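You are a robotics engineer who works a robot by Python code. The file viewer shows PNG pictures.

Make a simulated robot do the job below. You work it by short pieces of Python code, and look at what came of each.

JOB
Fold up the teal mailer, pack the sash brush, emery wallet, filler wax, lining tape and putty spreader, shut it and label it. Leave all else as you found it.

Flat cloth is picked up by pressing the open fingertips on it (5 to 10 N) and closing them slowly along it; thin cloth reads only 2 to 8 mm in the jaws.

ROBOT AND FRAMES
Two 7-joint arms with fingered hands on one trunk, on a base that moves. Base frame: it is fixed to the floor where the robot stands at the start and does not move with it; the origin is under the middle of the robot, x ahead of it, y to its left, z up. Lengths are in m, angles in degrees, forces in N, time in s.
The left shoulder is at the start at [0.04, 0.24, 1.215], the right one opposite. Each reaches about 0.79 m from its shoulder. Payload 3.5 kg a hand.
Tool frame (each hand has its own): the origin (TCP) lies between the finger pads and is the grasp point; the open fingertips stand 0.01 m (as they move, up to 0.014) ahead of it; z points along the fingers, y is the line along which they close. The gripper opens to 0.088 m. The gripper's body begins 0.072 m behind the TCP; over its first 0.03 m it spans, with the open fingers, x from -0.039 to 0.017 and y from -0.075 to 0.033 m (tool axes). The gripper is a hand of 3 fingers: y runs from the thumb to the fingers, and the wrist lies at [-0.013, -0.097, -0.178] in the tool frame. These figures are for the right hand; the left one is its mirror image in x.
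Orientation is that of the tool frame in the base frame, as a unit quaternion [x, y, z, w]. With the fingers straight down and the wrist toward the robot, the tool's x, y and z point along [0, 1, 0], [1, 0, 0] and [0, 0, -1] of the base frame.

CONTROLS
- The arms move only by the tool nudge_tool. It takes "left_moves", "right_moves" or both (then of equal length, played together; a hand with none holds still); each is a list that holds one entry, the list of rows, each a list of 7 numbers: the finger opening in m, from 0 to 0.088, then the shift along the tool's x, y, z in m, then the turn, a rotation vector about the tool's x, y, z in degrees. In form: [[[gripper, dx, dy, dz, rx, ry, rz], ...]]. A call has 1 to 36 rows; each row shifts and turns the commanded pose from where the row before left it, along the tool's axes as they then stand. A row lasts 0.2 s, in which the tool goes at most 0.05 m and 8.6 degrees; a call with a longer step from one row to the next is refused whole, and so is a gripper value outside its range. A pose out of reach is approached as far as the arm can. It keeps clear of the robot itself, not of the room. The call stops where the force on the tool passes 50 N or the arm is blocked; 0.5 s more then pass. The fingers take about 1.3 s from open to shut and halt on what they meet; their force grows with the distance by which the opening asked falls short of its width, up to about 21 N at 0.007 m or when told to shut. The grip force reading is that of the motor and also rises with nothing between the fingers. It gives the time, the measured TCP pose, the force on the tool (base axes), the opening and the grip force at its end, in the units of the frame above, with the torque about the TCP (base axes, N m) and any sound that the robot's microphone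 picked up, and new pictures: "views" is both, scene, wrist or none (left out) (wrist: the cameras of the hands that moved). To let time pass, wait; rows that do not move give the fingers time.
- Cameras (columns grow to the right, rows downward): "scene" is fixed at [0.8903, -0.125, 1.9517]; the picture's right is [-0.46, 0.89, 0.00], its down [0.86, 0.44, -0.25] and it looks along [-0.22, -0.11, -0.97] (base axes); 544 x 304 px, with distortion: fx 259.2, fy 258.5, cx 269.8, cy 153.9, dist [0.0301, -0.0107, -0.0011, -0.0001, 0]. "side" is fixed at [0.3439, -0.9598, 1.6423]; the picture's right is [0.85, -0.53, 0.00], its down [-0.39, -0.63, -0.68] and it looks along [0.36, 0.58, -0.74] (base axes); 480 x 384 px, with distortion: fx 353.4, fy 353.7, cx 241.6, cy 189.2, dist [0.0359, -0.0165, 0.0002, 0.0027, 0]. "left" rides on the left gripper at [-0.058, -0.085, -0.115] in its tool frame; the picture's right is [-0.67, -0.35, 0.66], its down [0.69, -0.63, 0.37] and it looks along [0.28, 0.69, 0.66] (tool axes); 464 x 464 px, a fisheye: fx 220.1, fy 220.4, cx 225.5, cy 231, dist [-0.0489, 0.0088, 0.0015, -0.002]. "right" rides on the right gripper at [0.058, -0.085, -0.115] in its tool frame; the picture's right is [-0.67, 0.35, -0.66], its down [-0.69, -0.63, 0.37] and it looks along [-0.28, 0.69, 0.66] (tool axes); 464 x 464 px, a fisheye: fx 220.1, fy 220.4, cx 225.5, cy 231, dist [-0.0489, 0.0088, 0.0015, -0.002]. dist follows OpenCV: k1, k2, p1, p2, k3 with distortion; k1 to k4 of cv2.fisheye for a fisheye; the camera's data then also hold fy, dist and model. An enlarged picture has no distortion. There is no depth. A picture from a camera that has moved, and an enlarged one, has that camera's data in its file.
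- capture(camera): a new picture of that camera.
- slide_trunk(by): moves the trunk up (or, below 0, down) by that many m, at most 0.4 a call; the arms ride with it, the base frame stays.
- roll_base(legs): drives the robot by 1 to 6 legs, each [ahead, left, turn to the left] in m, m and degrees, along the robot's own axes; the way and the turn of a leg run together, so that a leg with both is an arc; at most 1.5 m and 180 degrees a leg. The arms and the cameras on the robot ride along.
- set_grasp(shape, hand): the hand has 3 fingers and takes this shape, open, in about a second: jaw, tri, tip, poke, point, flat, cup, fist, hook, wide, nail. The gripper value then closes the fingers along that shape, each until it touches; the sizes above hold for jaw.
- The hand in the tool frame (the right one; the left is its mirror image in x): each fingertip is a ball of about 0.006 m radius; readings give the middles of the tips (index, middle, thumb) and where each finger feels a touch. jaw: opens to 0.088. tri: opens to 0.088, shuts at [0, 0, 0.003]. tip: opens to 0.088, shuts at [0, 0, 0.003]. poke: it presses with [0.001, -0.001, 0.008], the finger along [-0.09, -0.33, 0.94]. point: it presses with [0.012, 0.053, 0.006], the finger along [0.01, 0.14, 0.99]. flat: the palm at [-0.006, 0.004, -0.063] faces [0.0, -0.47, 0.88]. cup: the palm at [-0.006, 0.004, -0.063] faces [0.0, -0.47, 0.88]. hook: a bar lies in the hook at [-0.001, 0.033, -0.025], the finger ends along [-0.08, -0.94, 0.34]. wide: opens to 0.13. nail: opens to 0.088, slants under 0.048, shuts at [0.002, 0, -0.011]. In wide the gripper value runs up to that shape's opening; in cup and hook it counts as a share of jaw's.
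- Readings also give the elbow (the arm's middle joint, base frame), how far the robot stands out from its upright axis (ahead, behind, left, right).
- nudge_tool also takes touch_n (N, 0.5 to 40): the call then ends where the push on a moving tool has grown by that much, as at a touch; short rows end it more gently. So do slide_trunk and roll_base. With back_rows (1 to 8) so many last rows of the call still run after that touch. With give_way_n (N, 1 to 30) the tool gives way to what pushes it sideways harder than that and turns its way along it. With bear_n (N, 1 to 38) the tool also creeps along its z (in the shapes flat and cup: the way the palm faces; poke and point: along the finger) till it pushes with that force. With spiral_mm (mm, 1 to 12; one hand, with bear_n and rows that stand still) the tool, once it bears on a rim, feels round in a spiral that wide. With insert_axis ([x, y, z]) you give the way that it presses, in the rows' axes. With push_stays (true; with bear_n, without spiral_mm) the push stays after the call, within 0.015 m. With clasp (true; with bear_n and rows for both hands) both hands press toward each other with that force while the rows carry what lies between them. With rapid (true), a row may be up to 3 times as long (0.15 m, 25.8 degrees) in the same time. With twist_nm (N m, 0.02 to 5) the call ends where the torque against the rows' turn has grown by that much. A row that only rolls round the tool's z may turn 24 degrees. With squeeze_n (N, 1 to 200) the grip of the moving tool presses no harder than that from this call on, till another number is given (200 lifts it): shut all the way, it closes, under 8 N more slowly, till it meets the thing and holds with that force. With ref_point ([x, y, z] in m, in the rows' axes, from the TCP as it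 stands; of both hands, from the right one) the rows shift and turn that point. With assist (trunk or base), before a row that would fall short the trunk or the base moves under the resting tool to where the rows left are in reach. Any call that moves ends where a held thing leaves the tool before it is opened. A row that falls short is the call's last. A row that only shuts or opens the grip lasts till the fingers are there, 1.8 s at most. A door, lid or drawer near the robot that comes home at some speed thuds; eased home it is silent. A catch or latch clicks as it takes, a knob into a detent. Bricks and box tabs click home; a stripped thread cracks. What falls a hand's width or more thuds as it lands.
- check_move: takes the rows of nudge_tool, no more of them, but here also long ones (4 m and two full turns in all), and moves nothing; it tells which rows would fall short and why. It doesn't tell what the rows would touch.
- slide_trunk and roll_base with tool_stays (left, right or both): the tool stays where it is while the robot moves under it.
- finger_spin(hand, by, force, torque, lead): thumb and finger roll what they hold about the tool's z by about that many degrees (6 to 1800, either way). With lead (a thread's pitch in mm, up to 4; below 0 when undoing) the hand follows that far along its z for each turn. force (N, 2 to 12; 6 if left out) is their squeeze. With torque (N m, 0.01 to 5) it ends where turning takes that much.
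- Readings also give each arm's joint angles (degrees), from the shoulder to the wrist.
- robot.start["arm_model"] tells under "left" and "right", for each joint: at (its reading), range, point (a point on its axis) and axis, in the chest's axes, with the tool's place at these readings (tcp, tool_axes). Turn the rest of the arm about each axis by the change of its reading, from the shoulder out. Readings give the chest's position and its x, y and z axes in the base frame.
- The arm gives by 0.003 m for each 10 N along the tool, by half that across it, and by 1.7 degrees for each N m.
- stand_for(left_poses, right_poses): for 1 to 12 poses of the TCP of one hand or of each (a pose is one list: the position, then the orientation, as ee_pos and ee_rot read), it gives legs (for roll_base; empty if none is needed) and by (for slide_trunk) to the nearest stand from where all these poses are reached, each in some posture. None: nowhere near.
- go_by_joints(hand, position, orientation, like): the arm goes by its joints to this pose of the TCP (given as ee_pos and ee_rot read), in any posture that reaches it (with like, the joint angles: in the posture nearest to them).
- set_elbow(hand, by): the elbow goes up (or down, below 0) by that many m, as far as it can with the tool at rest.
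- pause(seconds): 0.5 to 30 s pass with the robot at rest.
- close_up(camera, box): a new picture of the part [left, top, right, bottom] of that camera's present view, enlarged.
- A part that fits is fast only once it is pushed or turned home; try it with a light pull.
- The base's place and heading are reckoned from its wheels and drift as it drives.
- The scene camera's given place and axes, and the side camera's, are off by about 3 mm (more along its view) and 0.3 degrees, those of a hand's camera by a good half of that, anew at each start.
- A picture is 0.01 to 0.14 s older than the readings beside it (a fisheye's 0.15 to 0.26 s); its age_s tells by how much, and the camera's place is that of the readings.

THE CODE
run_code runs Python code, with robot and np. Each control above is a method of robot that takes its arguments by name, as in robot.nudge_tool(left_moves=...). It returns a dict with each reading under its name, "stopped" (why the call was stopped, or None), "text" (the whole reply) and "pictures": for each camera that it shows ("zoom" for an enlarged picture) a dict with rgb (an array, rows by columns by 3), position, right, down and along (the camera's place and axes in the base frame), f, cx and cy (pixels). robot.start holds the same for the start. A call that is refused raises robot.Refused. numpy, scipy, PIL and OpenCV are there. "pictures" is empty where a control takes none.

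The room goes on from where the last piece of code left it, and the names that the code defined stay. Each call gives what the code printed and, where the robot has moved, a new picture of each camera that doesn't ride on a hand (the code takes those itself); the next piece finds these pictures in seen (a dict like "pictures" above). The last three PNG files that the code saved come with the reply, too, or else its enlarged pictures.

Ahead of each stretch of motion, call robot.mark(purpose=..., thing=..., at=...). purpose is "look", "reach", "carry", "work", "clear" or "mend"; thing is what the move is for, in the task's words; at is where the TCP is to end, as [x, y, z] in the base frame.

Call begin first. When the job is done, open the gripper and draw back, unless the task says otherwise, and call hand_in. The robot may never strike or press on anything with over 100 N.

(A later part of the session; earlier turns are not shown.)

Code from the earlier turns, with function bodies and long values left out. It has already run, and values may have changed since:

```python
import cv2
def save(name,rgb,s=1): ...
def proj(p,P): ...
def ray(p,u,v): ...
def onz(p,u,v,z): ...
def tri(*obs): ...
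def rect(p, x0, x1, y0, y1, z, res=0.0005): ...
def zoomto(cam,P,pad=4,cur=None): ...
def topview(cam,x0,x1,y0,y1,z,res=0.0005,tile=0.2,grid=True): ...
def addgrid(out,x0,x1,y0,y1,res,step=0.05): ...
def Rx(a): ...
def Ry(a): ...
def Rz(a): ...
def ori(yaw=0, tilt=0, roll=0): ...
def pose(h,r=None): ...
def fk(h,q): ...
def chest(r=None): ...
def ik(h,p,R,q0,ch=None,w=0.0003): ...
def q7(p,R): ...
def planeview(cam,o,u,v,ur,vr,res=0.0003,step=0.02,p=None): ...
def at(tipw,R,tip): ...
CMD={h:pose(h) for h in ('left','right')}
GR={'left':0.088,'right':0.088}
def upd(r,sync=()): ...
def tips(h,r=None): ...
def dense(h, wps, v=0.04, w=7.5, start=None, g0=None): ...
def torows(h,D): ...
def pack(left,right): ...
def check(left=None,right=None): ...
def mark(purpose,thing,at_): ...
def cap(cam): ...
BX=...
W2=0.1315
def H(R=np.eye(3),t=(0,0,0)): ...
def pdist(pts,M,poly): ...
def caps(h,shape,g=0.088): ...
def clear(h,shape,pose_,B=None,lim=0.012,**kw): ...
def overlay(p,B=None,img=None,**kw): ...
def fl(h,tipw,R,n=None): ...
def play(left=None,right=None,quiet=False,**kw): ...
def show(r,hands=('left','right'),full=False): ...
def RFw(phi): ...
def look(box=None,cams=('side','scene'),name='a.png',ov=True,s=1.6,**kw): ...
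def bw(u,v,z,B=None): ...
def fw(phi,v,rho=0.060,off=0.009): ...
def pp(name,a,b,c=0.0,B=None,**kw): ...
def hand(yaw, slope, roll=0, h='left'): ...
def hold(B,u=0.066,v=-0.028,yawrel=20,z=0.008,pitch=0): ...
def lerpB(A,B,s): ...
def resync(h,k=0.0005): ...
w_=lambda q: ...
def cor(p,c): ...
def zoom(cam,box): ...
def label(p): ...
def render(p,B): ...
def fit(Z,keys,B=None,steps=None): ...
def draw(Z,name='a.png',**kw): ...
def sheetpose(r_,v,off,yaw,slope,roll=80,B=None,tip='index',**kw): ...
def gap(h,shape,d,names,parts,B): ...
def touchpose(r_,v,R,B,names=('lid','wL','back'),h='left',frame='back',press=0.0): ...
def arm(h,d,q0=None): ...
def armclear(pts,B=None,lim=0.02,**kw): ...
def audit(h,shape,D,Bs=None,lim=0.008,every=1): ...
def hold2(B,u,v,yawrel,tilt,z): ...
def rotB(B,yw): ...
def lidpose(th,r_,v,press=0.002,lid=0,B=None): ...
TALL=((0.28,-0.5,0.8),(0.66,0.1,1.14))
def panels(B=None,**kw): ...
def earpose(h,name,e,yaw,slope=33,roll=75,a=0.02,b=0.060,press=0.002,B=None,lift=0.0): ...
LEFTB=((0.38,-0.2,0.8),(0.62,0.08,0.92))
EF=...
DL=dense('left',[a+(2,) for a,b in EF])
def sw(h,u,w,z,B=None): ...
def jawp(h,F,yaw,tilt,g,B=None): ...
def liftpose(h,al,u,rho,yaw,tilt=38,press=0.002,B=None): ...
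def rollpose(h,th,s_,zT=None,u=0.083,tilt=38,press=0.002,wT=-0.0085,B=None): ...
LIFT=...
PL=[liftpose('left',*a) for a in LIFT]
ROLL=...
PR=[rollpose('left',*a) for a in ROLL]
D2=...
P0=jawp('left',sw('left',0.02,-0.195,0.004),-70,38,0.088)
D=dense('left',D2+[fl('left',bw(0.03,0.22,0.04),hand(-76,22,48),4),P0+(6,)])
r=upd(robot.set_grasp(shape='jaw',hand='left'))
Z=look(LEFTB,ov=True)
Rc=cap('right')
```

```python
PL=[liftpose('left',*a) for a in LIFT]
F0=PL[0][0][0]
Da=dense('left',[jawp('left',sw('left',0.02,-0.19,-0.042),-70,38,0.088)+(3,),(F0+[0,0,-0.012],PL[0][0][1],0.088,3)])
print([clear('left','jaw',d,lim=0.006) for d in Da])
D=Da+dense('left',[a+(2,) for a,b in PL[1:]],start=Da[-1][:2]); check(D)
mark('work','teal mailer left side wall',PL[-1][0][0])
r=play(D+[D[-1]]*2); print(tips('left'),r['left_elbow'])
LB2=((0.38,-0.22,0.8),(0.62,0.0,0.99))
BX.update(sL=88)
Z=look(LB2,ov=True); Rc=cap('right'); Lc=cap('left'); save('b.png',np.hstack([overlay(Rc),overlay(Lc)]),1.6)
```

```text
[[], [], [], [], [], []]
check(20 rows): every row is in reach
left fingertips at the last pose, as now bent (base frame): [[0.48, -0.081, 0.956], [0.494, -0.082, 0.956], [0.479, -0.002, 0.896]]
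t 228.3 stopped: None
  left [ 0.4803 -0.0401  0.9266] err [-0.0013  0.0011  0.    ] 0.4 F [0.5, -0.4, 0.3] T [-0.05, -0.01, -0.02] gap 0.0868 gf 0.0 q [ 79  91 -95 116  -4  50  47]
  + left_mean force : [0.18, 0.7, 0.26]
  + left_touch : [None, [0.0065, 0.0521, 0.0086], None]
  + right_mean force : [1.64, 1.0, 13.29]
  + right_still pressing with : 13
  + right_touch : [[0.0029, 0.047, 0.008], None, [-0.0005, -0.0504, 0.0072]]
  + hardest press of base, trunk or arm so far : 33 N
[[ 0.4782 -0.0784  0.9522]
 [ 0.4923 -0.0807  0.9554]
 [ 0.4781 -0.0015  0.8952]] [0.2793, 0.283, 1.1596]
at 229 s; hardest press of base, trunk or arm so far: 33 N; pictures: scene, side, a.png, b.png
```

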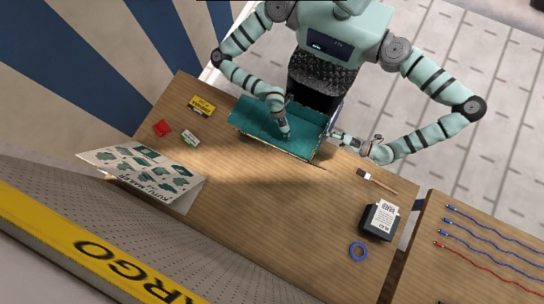

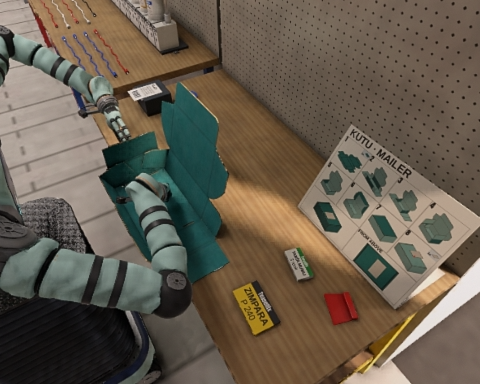

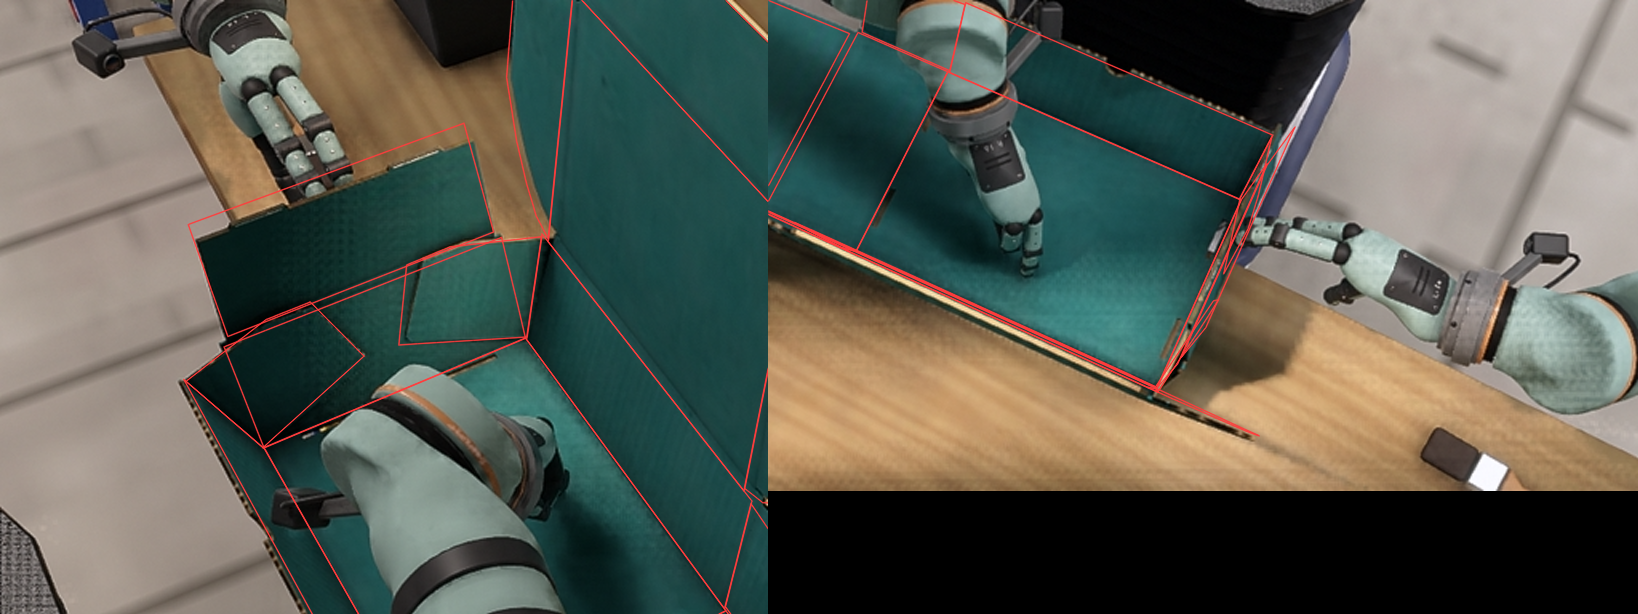

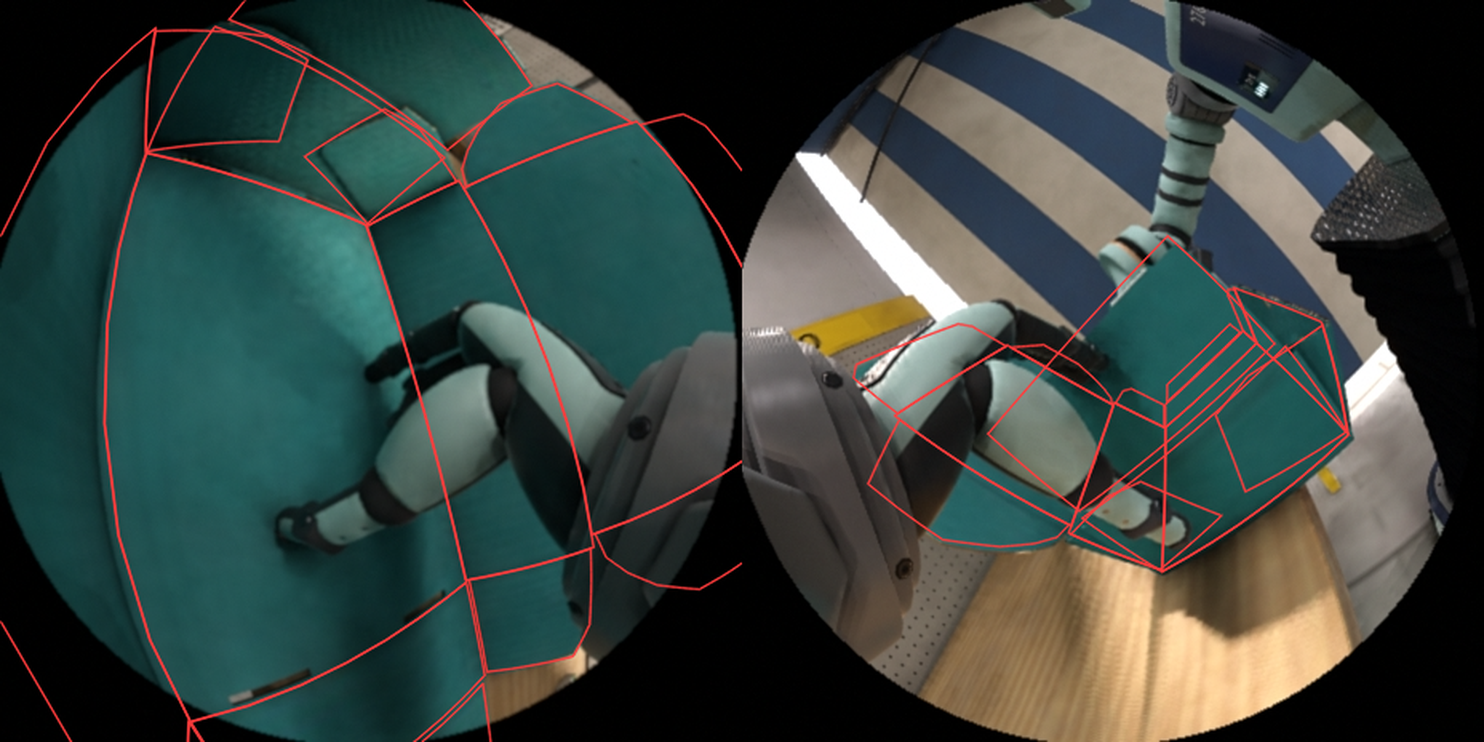

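```python
D=dense('left',[a+(2,) for a,b in PR[:4]])
r=play(D+[D[-1]]*2); print(tips('left'))
BX.update(sL=90,iL=60,eFL=92,eBL=92)
Z=look(LB2,ov=False); Rc=cap('right'); Lc=cap('left')
zr=zoomto('right',[bw(u,v,z) for u in (0,0.18) for v in (0.07,0.14) for z in (0,0.12)])
save('b.png',np.hstack([Rc['rgb'],zr['rgb'],Lc['rgb']]),1.3)
```

```text
t 233.9 stopped: None
  left [ 0.4845 -0.1015  0.9011] err [ 0.0009 -0.0006  0.0019] 0.5 F [0.0, 1.5, 4.0] T [-0.15, -0.04, 0.0] gap 0.088 gf 0.1 q [ 76  81 -92 117   1  38  47]
  + left_mean force : [0.37, 0.51, 2.69]
  + left_touch : [None, [0.0067, 0.0533, 0.0092], None]
  + right_mean force : [2.08, 0.9, 12.93]
  + right_still pressing with : 13
  + right_touch : [[0.0029, 0.0466, 0.0091], None, [-0.0003, -0.0506, 0.0064]]
  + hardest press of base, trunk or arm so far : 33 N
[[ 0.4827 -0.1421  0.9312]
 [ 0.497  -0.1429  0.9309]
 [ 0.4824 -0.063   0.8695]]
at 235 s; hardest press of base, trunk or arm so far: 33 N; pictures: scene, side, a.png, b.png
```

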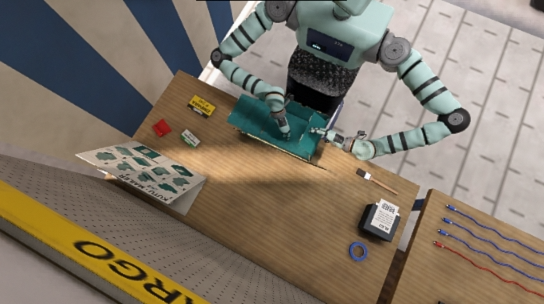

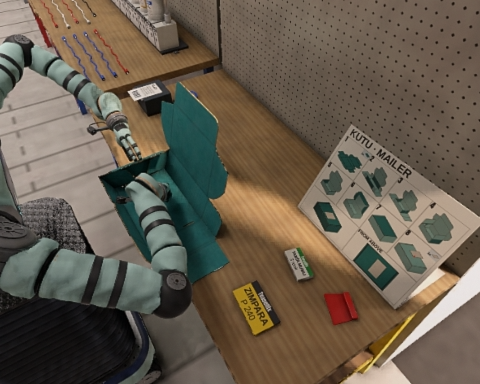

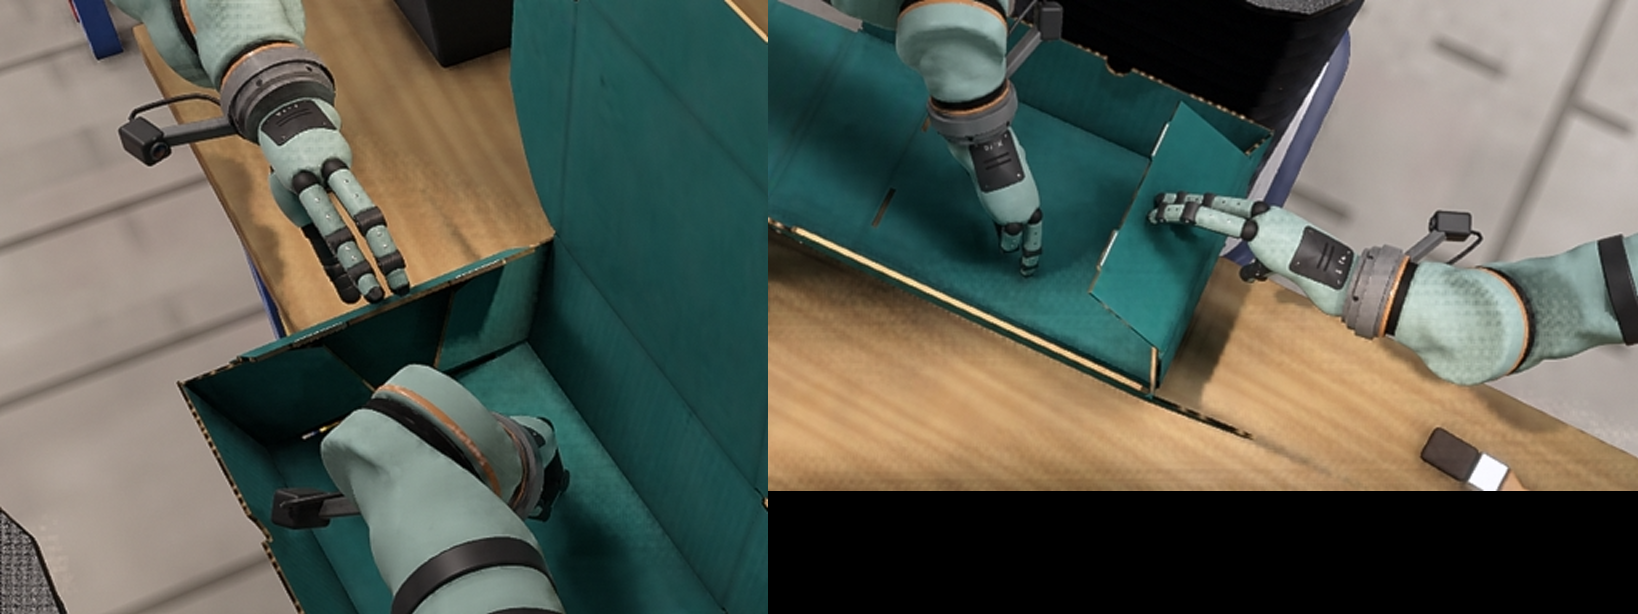

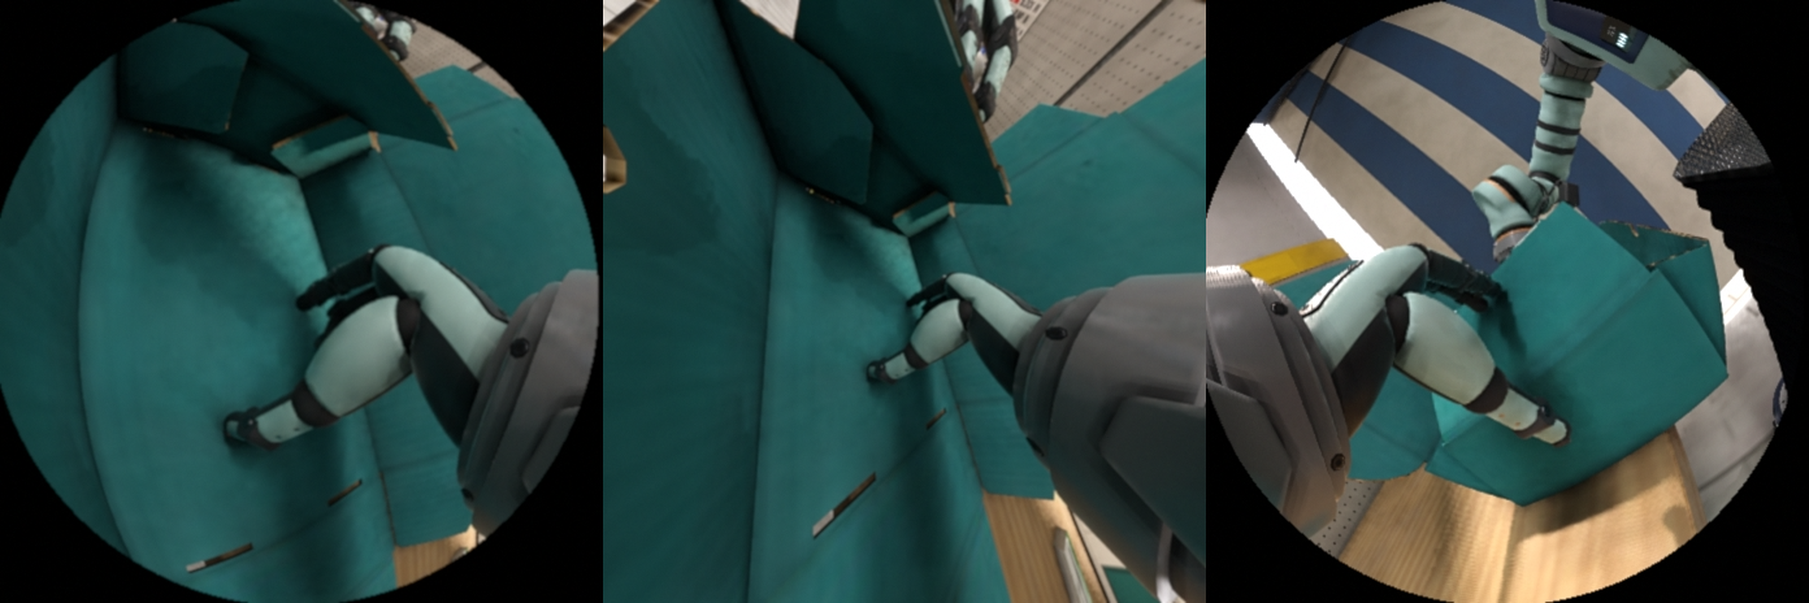

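```python
D=dense('left',[a+(2,) for a,b in PR[4:6]])
r=play(D+[D[-1]]*2); print(tips('left'))
BX.update(sL=90,iL=90,eFL=105,eBL=115)
Z=look(((0.38,-0.2,0.8),(0.62,-0.04,0.92)),ov=False); Rc=cap('right'); Lc=cap('left')
zr=zoom('right',[70,0,330,170])
save('b.png',np.hstack([overlay(Rc),Lc['rgb']]),1.6); save('c.png',zr['rgb'],2.2)
```

```text
t 239.0 stopped: None
  left [ 0.4846 -0.1116  0.8751] err [0.0005 0.0009 0.0043] 0.9 F [1.3, 4.1, 9.4] T [-0.35, -0.04, 0.04] gap 0.076 gf 1.6 q [ 70  77 -89 114   3  38  41]
  + left_mean force : [0.15, 4.74, 11.45]
  + left_touch : [[-0.0044, 0.0421, 0.0067], [0.0093, 0.0461, 0.0095], [0.0001, -0.0347, 0.0069]]
  + right_mean force : [1.76, 0.31, 12.88]
  + right_still pressing with : 13
  + right_touch : [[0.0015, 0.0469, 0.0083], None, [-0.0011, -0.0493, 0.007]]
  + hardest press of base, trunk or arm so far : 33 N
[[ 0.4825 -0.1473  0.9013]
 [ 0.4978 -0.1463  0.9024]
 [ 0.4828 -0.0847  0.8466]]
at 240 s; hardest press of base, trunk or arm so far: 33 N; pictures: scene, side, a.png, b.png, c.png
```

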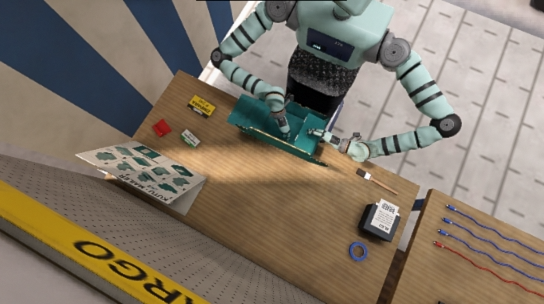

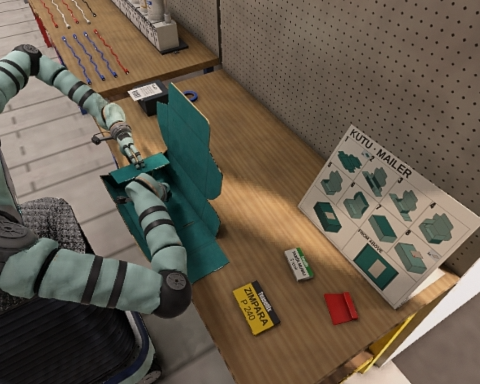

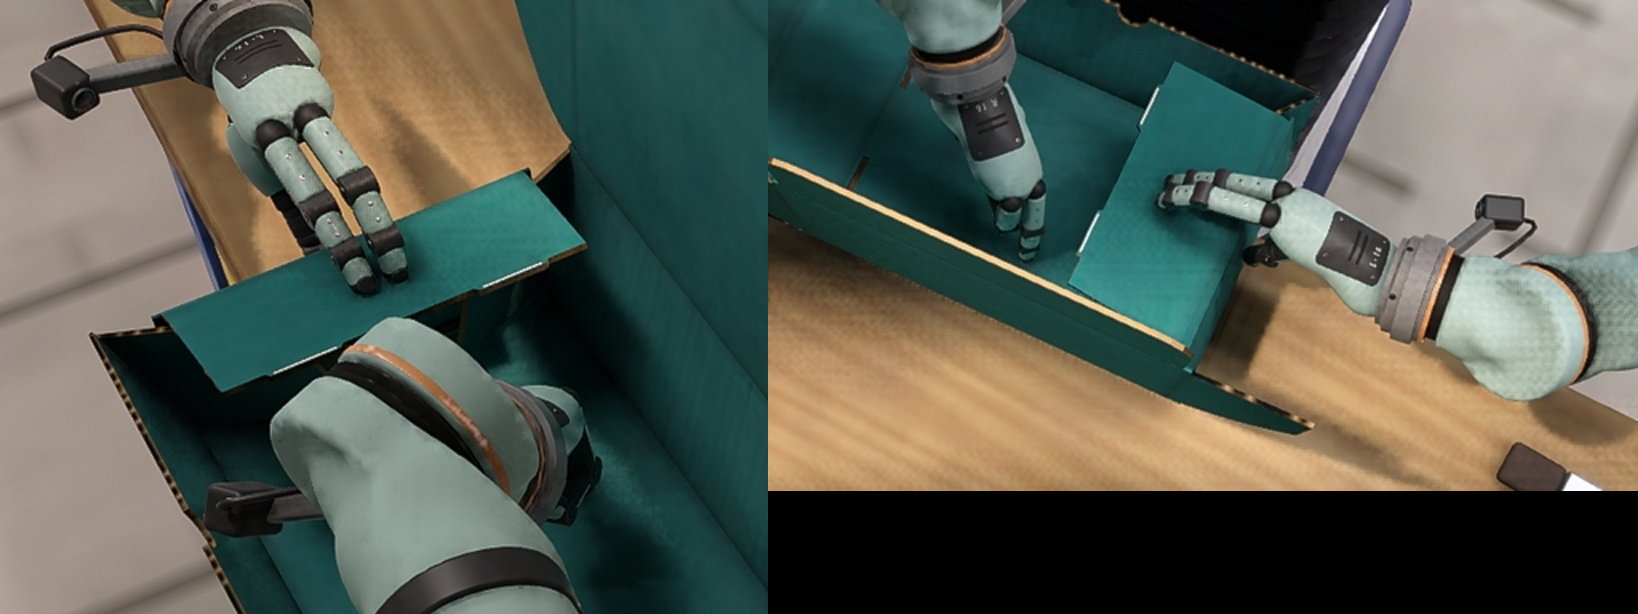

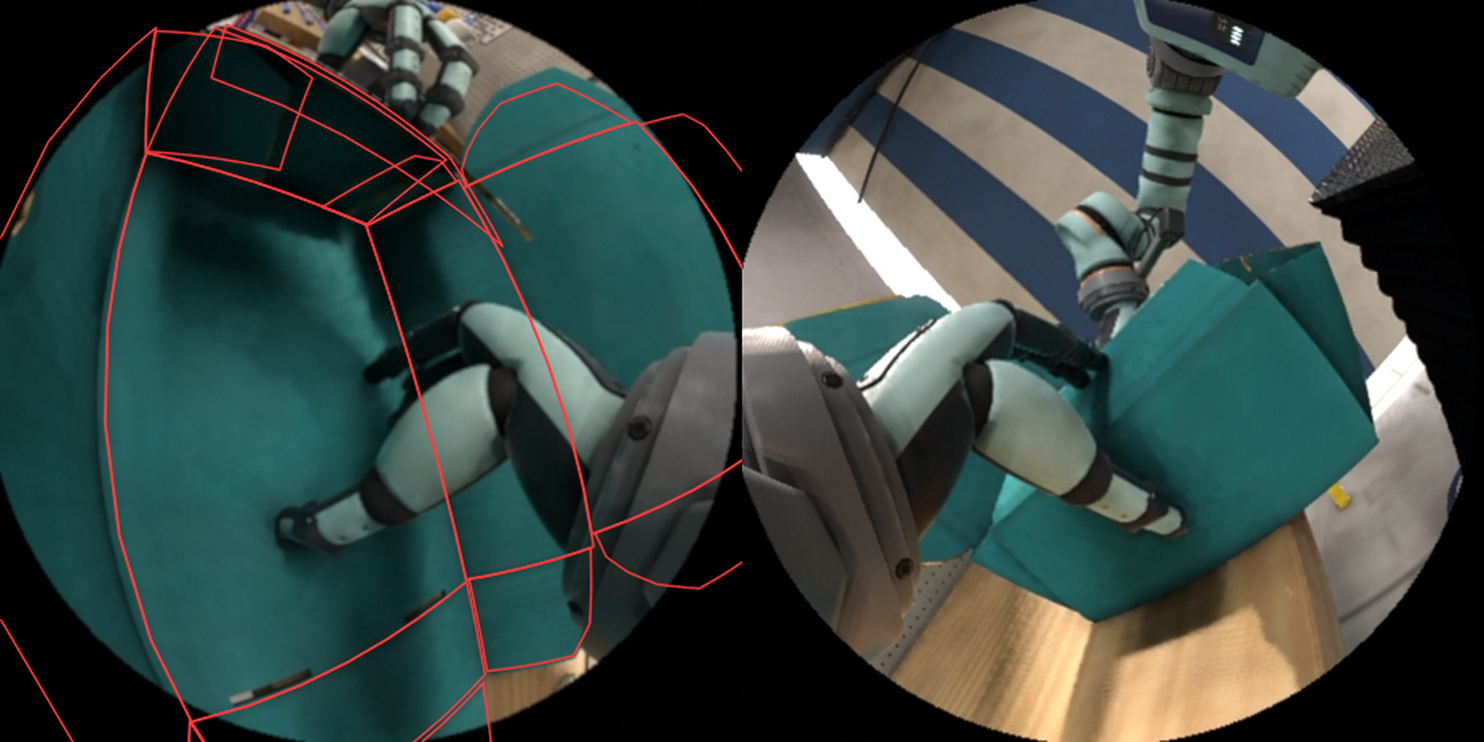

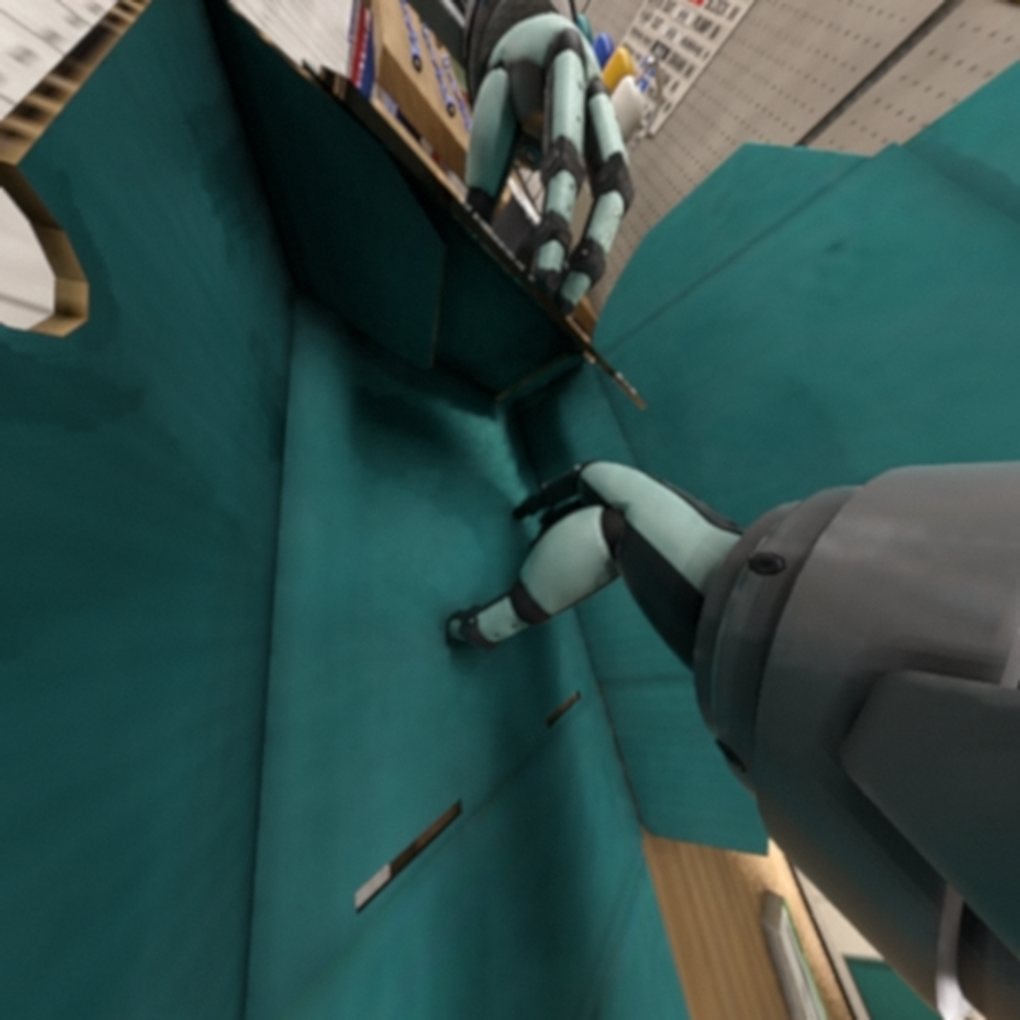

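```python
def gain(im,g=1.0): return np.clip(255*(im/255.0)**(1/g),0,255).astype(np.uint8)
def zz(cam,c,rad): 
    if cam in('left','right'): cap(cam)
    return zoomto(cam,[np.array(c)+rad*np.array(d) for d in [(1,0,0),(-1,0,0),(0,1,0),(0,-1,0),(0,0,1),(0,0,-1)]],pad=0)
def row(ims,h=620,g=1.0): return np.hstack([cv2.resize(gain(i,g),(int(i.shape[1]*h/i.shape[0]),h),interpolation=cv2.INTER_CUBIC) for i in ims])
a=zz('left',bw(0.0,0.128,0.075),0.04); b=zz('side',bw(0.165,0.12,0.07),0.05); c=zz('right',bw(0.14,0.11,0.05),0.06); d=zz('right',bw(0.03,0.125,0.05),0.055)
save('a.png',row([a['rgb'],b['rgb']],g=1.5)); save('b.png',row([d['rgb'],c['rgb']],g=2.0))
Z=look(TALL,ov=False,name='c.png'); BX.update(back=78,iL=85); BX.update(fit(Z,['back','lid','front','yaw','x','y'])); draw(Z,'c.png')
```

```text
fit {'back': 77.5, 'lid': 2.8, 'front': 72.8, 'yaw': 1.6, 'x': 0.4063, 'y': -0.2232} 8952 8052
at 244 s; hardest press of base, trunk or arm so far: 33 N; pictures: a.png, b.png, c.png
```

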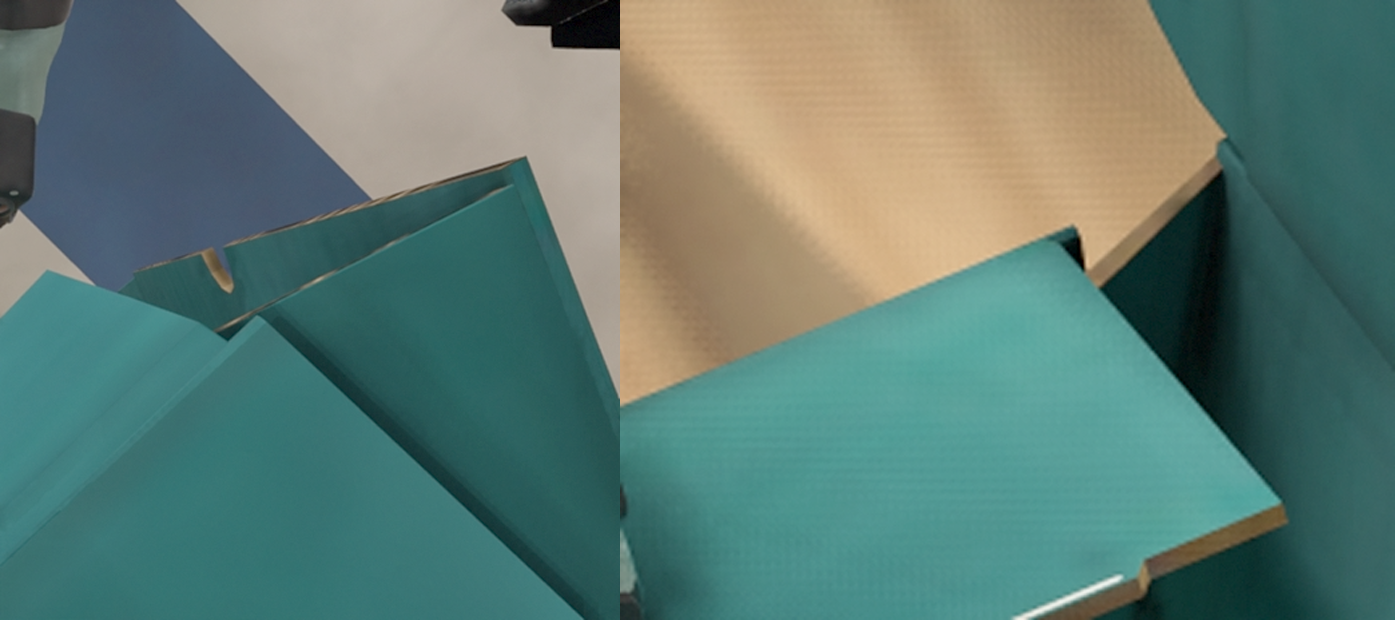

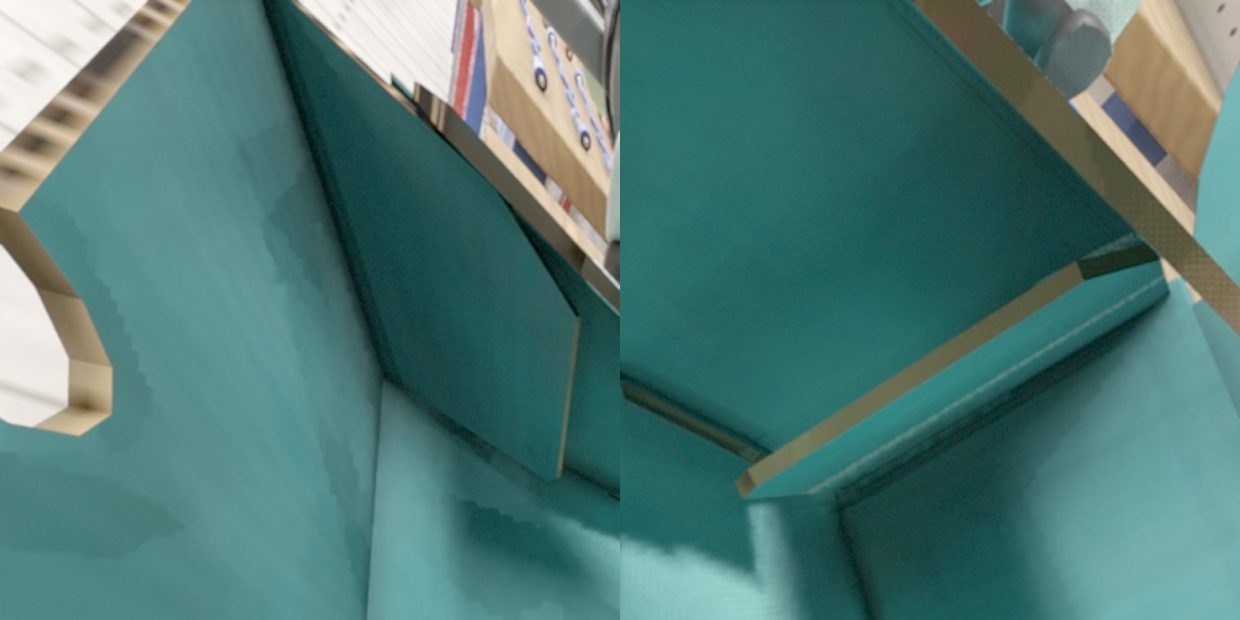

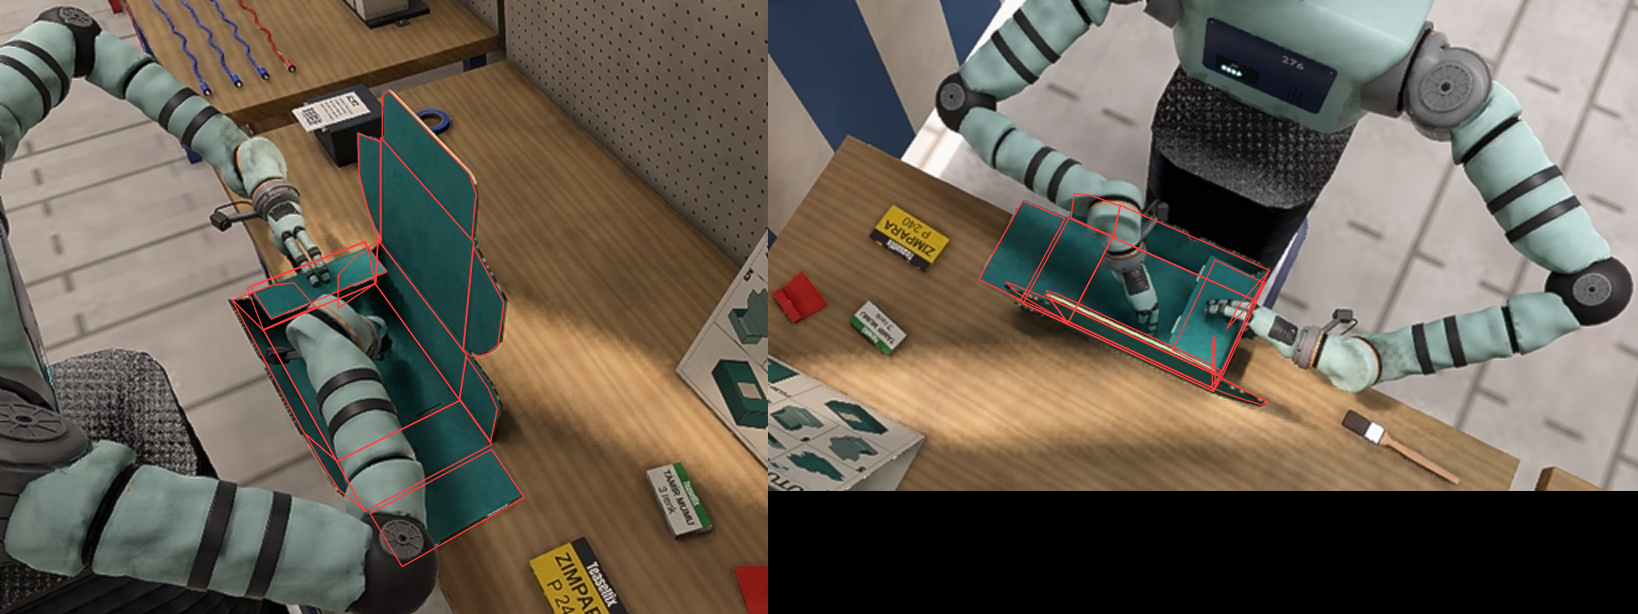

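```python
BX.update(eBL=118,eFL=97,iL=88)
RI=np.array([0,0.0474,0.002])
def ri(u,v,z,R): return (bw(u,v,z)-R@RI,R,0.088)
Rp=ori(28,0,50)
resync('right'); p,R=CMD['right']
DR=dense('right',[([p[0],p[1]-0.004,0.83],R,0.088,2),ri(0.135,-0.10,0.08,ori(40,0,15))+(4,),ri(0.17,-0.215,0.14,ori(32,0,40))+(5,),ri(0.222,-0.215,0.16,Rp)+(3,),ri(0.222,-0.168,0.16,Rp)+(3,)])
audit('right','jaw',DR,every=2,lim=0.012)
DP_=dense('right',[ri(0.179,-0.168,0.162,Rp)+(5,)],start=DR[-1][:2])
print(clear('right','jaw',DP_[-1],back=88,lid=7))
check(right=DR+DP_);
```

```text
0 ['index-floor 4', 'index-TABLE 5', 'middle-floor 3', 'middle-TABLE 4', 'thumb-floor 4', 'thumb-TABLE 6'] [] [ 61  46 -64 121  63 -75  62] 0.0 elb [ 0.39 -0.61  0.99]
2 [] [] [ 61  53 -60 125  69 -72  61] 0.0 elb [ 0.38 -0.64  1.01]
4 [] [] [ 59  65 -54 127  81 -63  54] 0.0 elb [ 0.35 -0.69  1.05]
6 [] [] [ 54  75 -48 123  99 -55  40] 0.0 elb [ 0.31 -0.72  1.07]
8 [] [] [ 47  80 -40 115 122 -54  24] 0.0 elb [ 0.28 -0.73  1.08]
10 [] [] [ 42  82 -33 105 142 -61  15] 0.0 elb [ 0.27 -0.74  1.08]
12 ['index-wR 10'] [] [ 47  77 -34  96 147 -65  17] 0.0 elb [ 0.29 -0.73  1.07]
14 ['index-wR 10'] [] [ 50  73 -35  93 147 -65  20] 0.0 elb [ 0.31 -0.72  1.06]
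16 ['index-wR 2'] [] [ 52  71 -38  97 142 -60  23] 0.0 elb [ 0.32 -0.71  1.06]
['index-wR 2', 'middle-wR 7']
check(22 rows): every row is in reach
right fingertips at the last pose, as now bent (base frame): [[0.584, -0.386, 0.967], [0.561, -0.441, 0.989], [0.506, -0.428, 0.971]]
at 247 s; hardest press of base, trunk or arm so far: 33 N; pictures: scene, side
```

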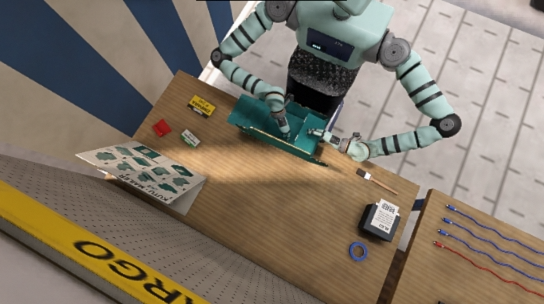

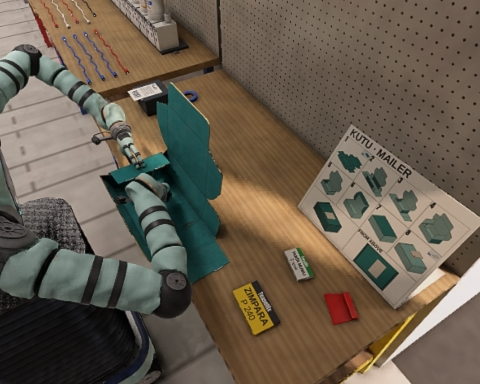

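```python
pl,Rl=CMD['left']; gl=GR['left']
mark('mend','teal mailer back wall',DP_[-1][0])
DL=dense('left',[(pl+[0,0.001,0.001],Rl,gl+0.004,3)])
r=play(DL,DR)
DL=dense('left',[(pl+[0,0.001,0.0052],Rl,gl+0.004,2),(None,None,None,7)])
r=play(DL,[DR[-1]]*2+DP_+[DP_[-1]]*2)
Z=look(TALL,ov=False,name='c.png'); BX.update(back=86,lid=6); BX.update(fit(Z,['back','lid','front','yaw','x','y'])); draw(Z,'c.png')
a=zz('left',bw(0.0,0.128,0.075),0.04); b=zz('side',bw(0.15,0.11,0.05),0.06); c=zz('right',bw(0.10,0.11,0.05),0.09)
save('a.png',row([a['rgb'],b['rgb'],c['rgb']],h=520,g=1.6))
```

```text
t 250.6 stopped: None
  left [ 0.4857 -0.112   0.8731] err [ 0.0016 -0.0005  0.0013] 0.3 F [-1.0, 1.5, 2.9] T [-0.15, -0.02, -0.02] gap 0.0781 gf 0.1 q [ 70  77 -90 114   3  38  41]
  right [ 0.5906 -0.4079  0.9673] err [-0.0012  0.0006  0.0015] 0.5 F [0.9, -0.3, -0.1] T [0.0, -0.01, -0.01] gap 0.0855 gf 0.1 q [ 54  73 -40  98 143 -58  22]
  + left_touch : [[-0.0048, 0.044, 0.0082], [0.0079, 0.0463, 0.0098], None]
  + right_touch : [[0.008, 0.0296, -0.0286], None, None]
  + hardest press of base, trunk or arm so far : 33 N
t 252.5 stopped: None
  left [ 0.4839 -0.1124  0.8774] err [-0.0002 -0.0009  0.0014] 0.1 F [-1.2, 1.2, 1.8] T [-0.12, -0.02, -0.02] gap 0.078 gf 0.0 q [ 71  77 -90 114   3  38  42]
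  right [ 0.547  -0.4088  0.9705] err [-0.0018  0.0009  0.0027] 0.2 F [0.9, -2.9, 0.1] T [0.02, 0.01, -0.08] gap 0.0879 gf 0.1 q [ 48  80 -37 109 142 -52  22]
  + left_mean force : [-0.45, 1.42, 2.24]
  + left_touch : [[-0.0054, 0.0441, 0.0065], [0.0071, 0.0473, 0.0096], None]
  + right_mean force : [0.53, -2.27, -0.09]
  + right_touch : [[0.0023, 0.0443, 0.0038], [-0.0051, 0.0287, -0.0197], None]
  + hardest press of base, trunk or arm so far : 33 N
fit {'back': 82.3, 'lid': 6.1, 'front': 70.2, 'yaw': -2.4, 'x': 0.4026, 'y': -0.2208} 16284 6522
at 253 s; hardest press of base, trunk or arm so far: 33 N; pictures: scene, side, c.png, a.png
```

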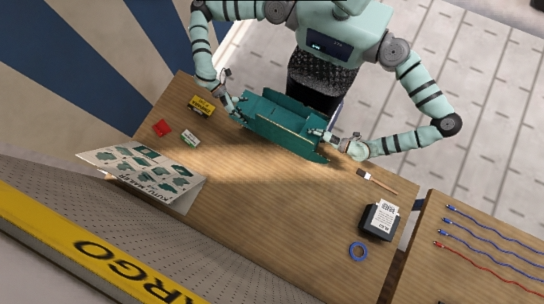

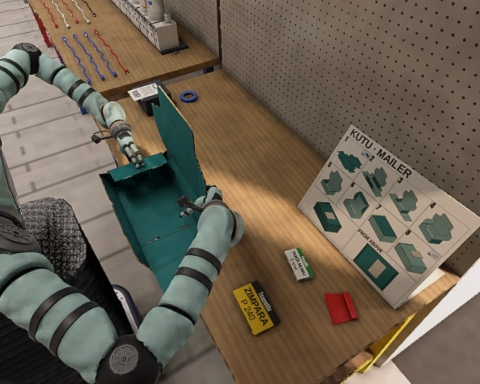

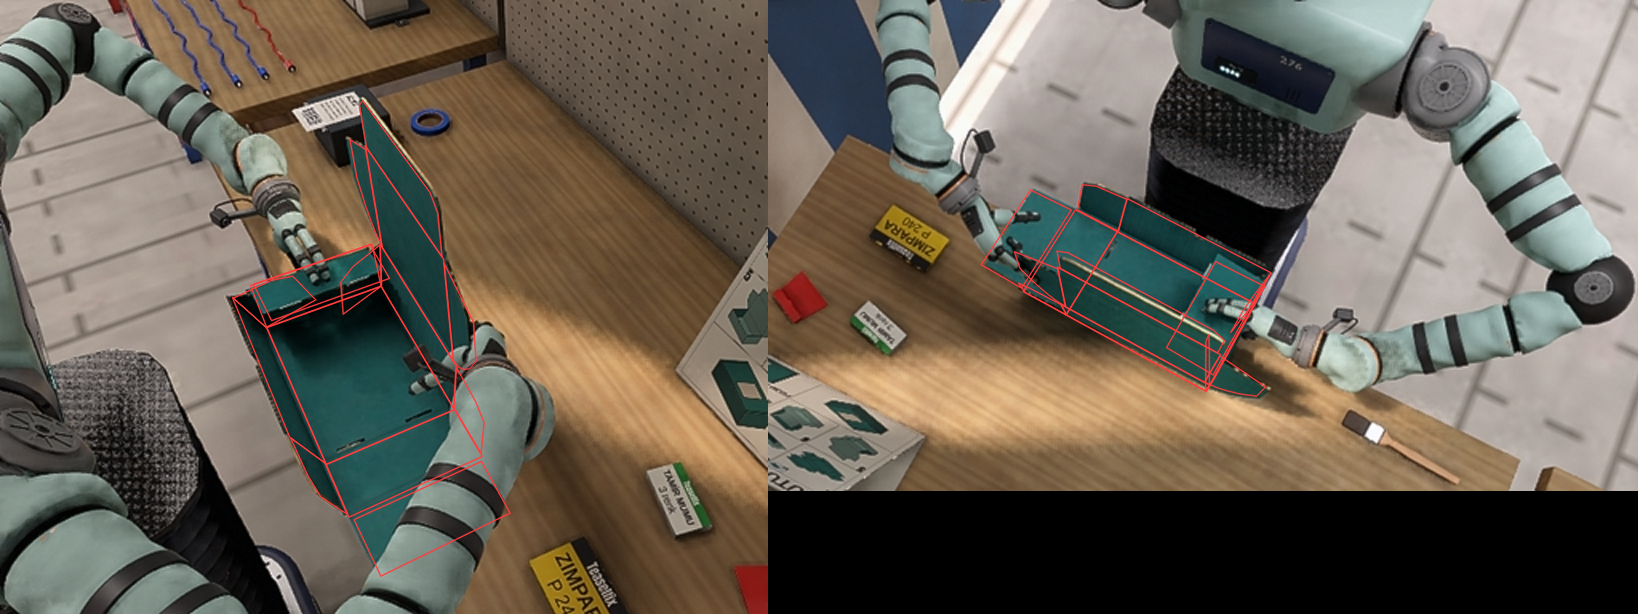

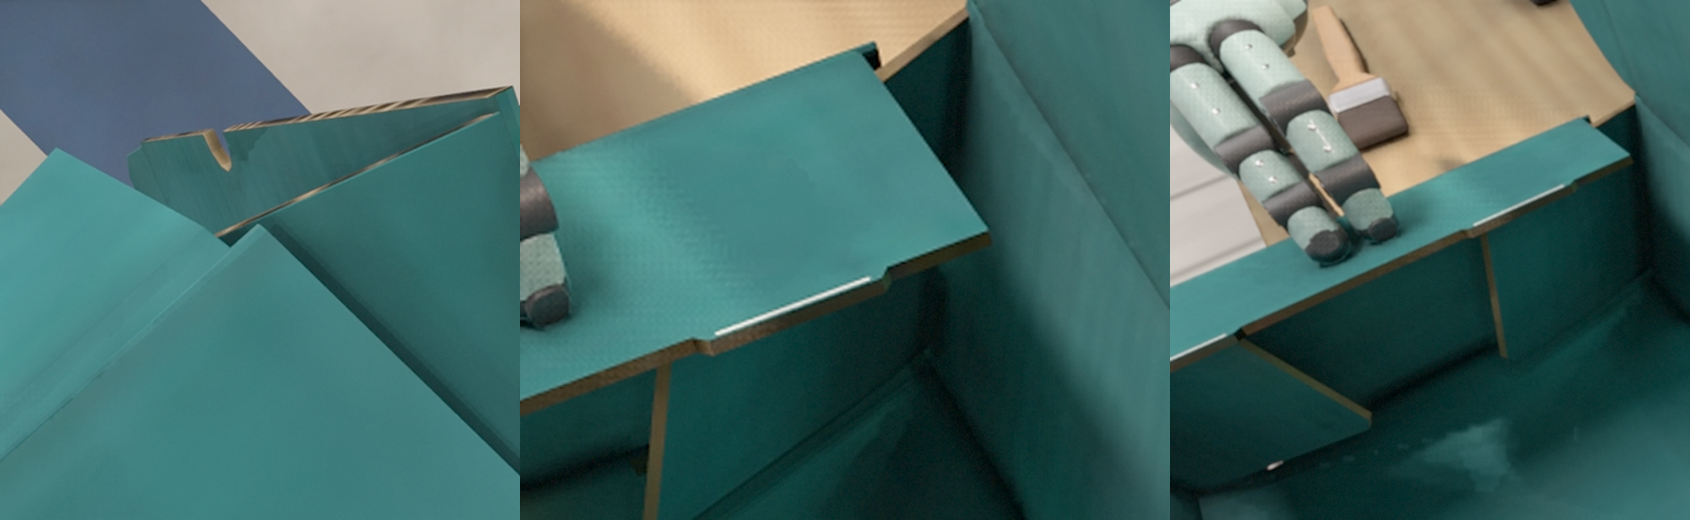

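```python
import inspect
Z=look(LB2,name='a.png')
```

```text
at 253 s; hardest press of base, trunk or arm so far: 33 N; pictures: a.png
```

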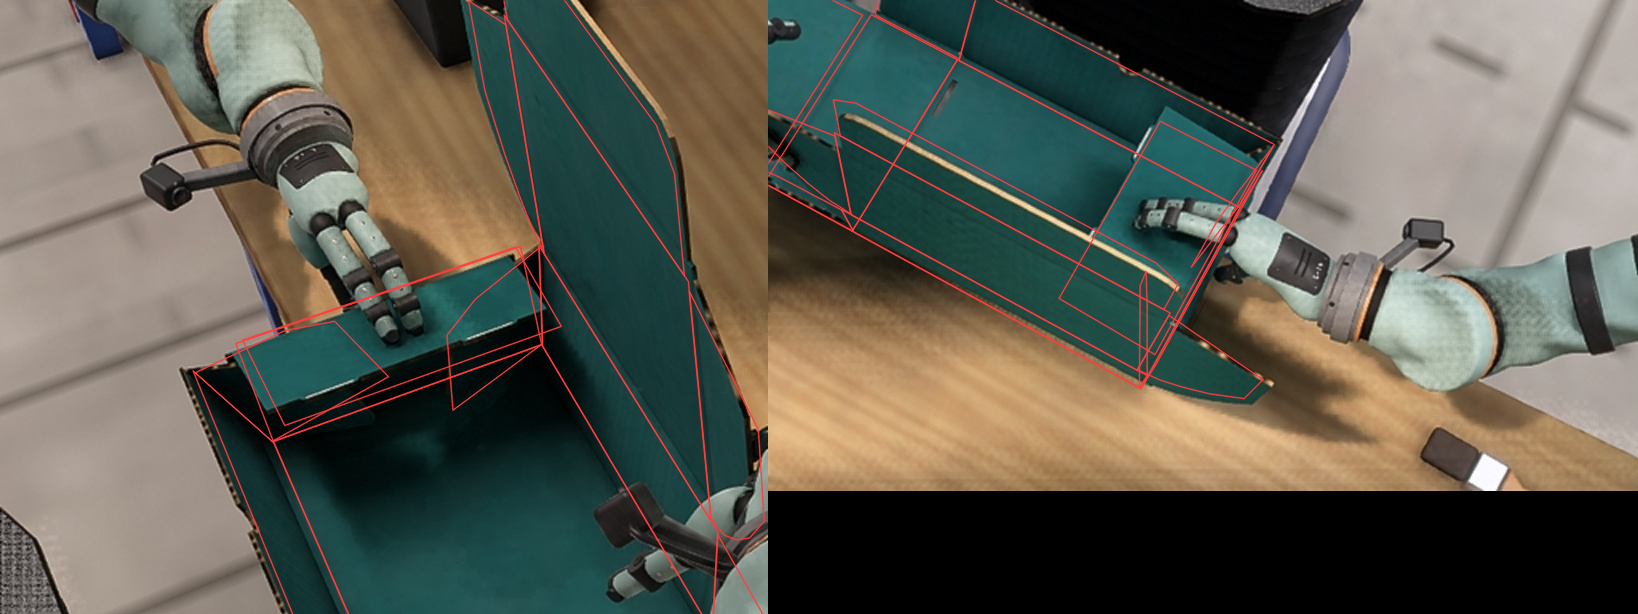

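```python
c=sw('left',0.086,0.02,0.04)
a=zz('side',c,0.11); b=zz('right',c,0.11); d=zz('left',c,0.12)
def gam(im,g): return (255*(np.asarray(im)/255.)**g).astype(np.uint8)
ims=[gam(x['rgb'] if isinstance(x,dict) else x,0.55) for x in (a,b,d)]
save('a.png',row(ims,h=620))
Z=look(TALL,name='b.png')
```

```text
at 253 s; hardest press of base, trunk or arm so far: 33 N; pictures: b.png
```

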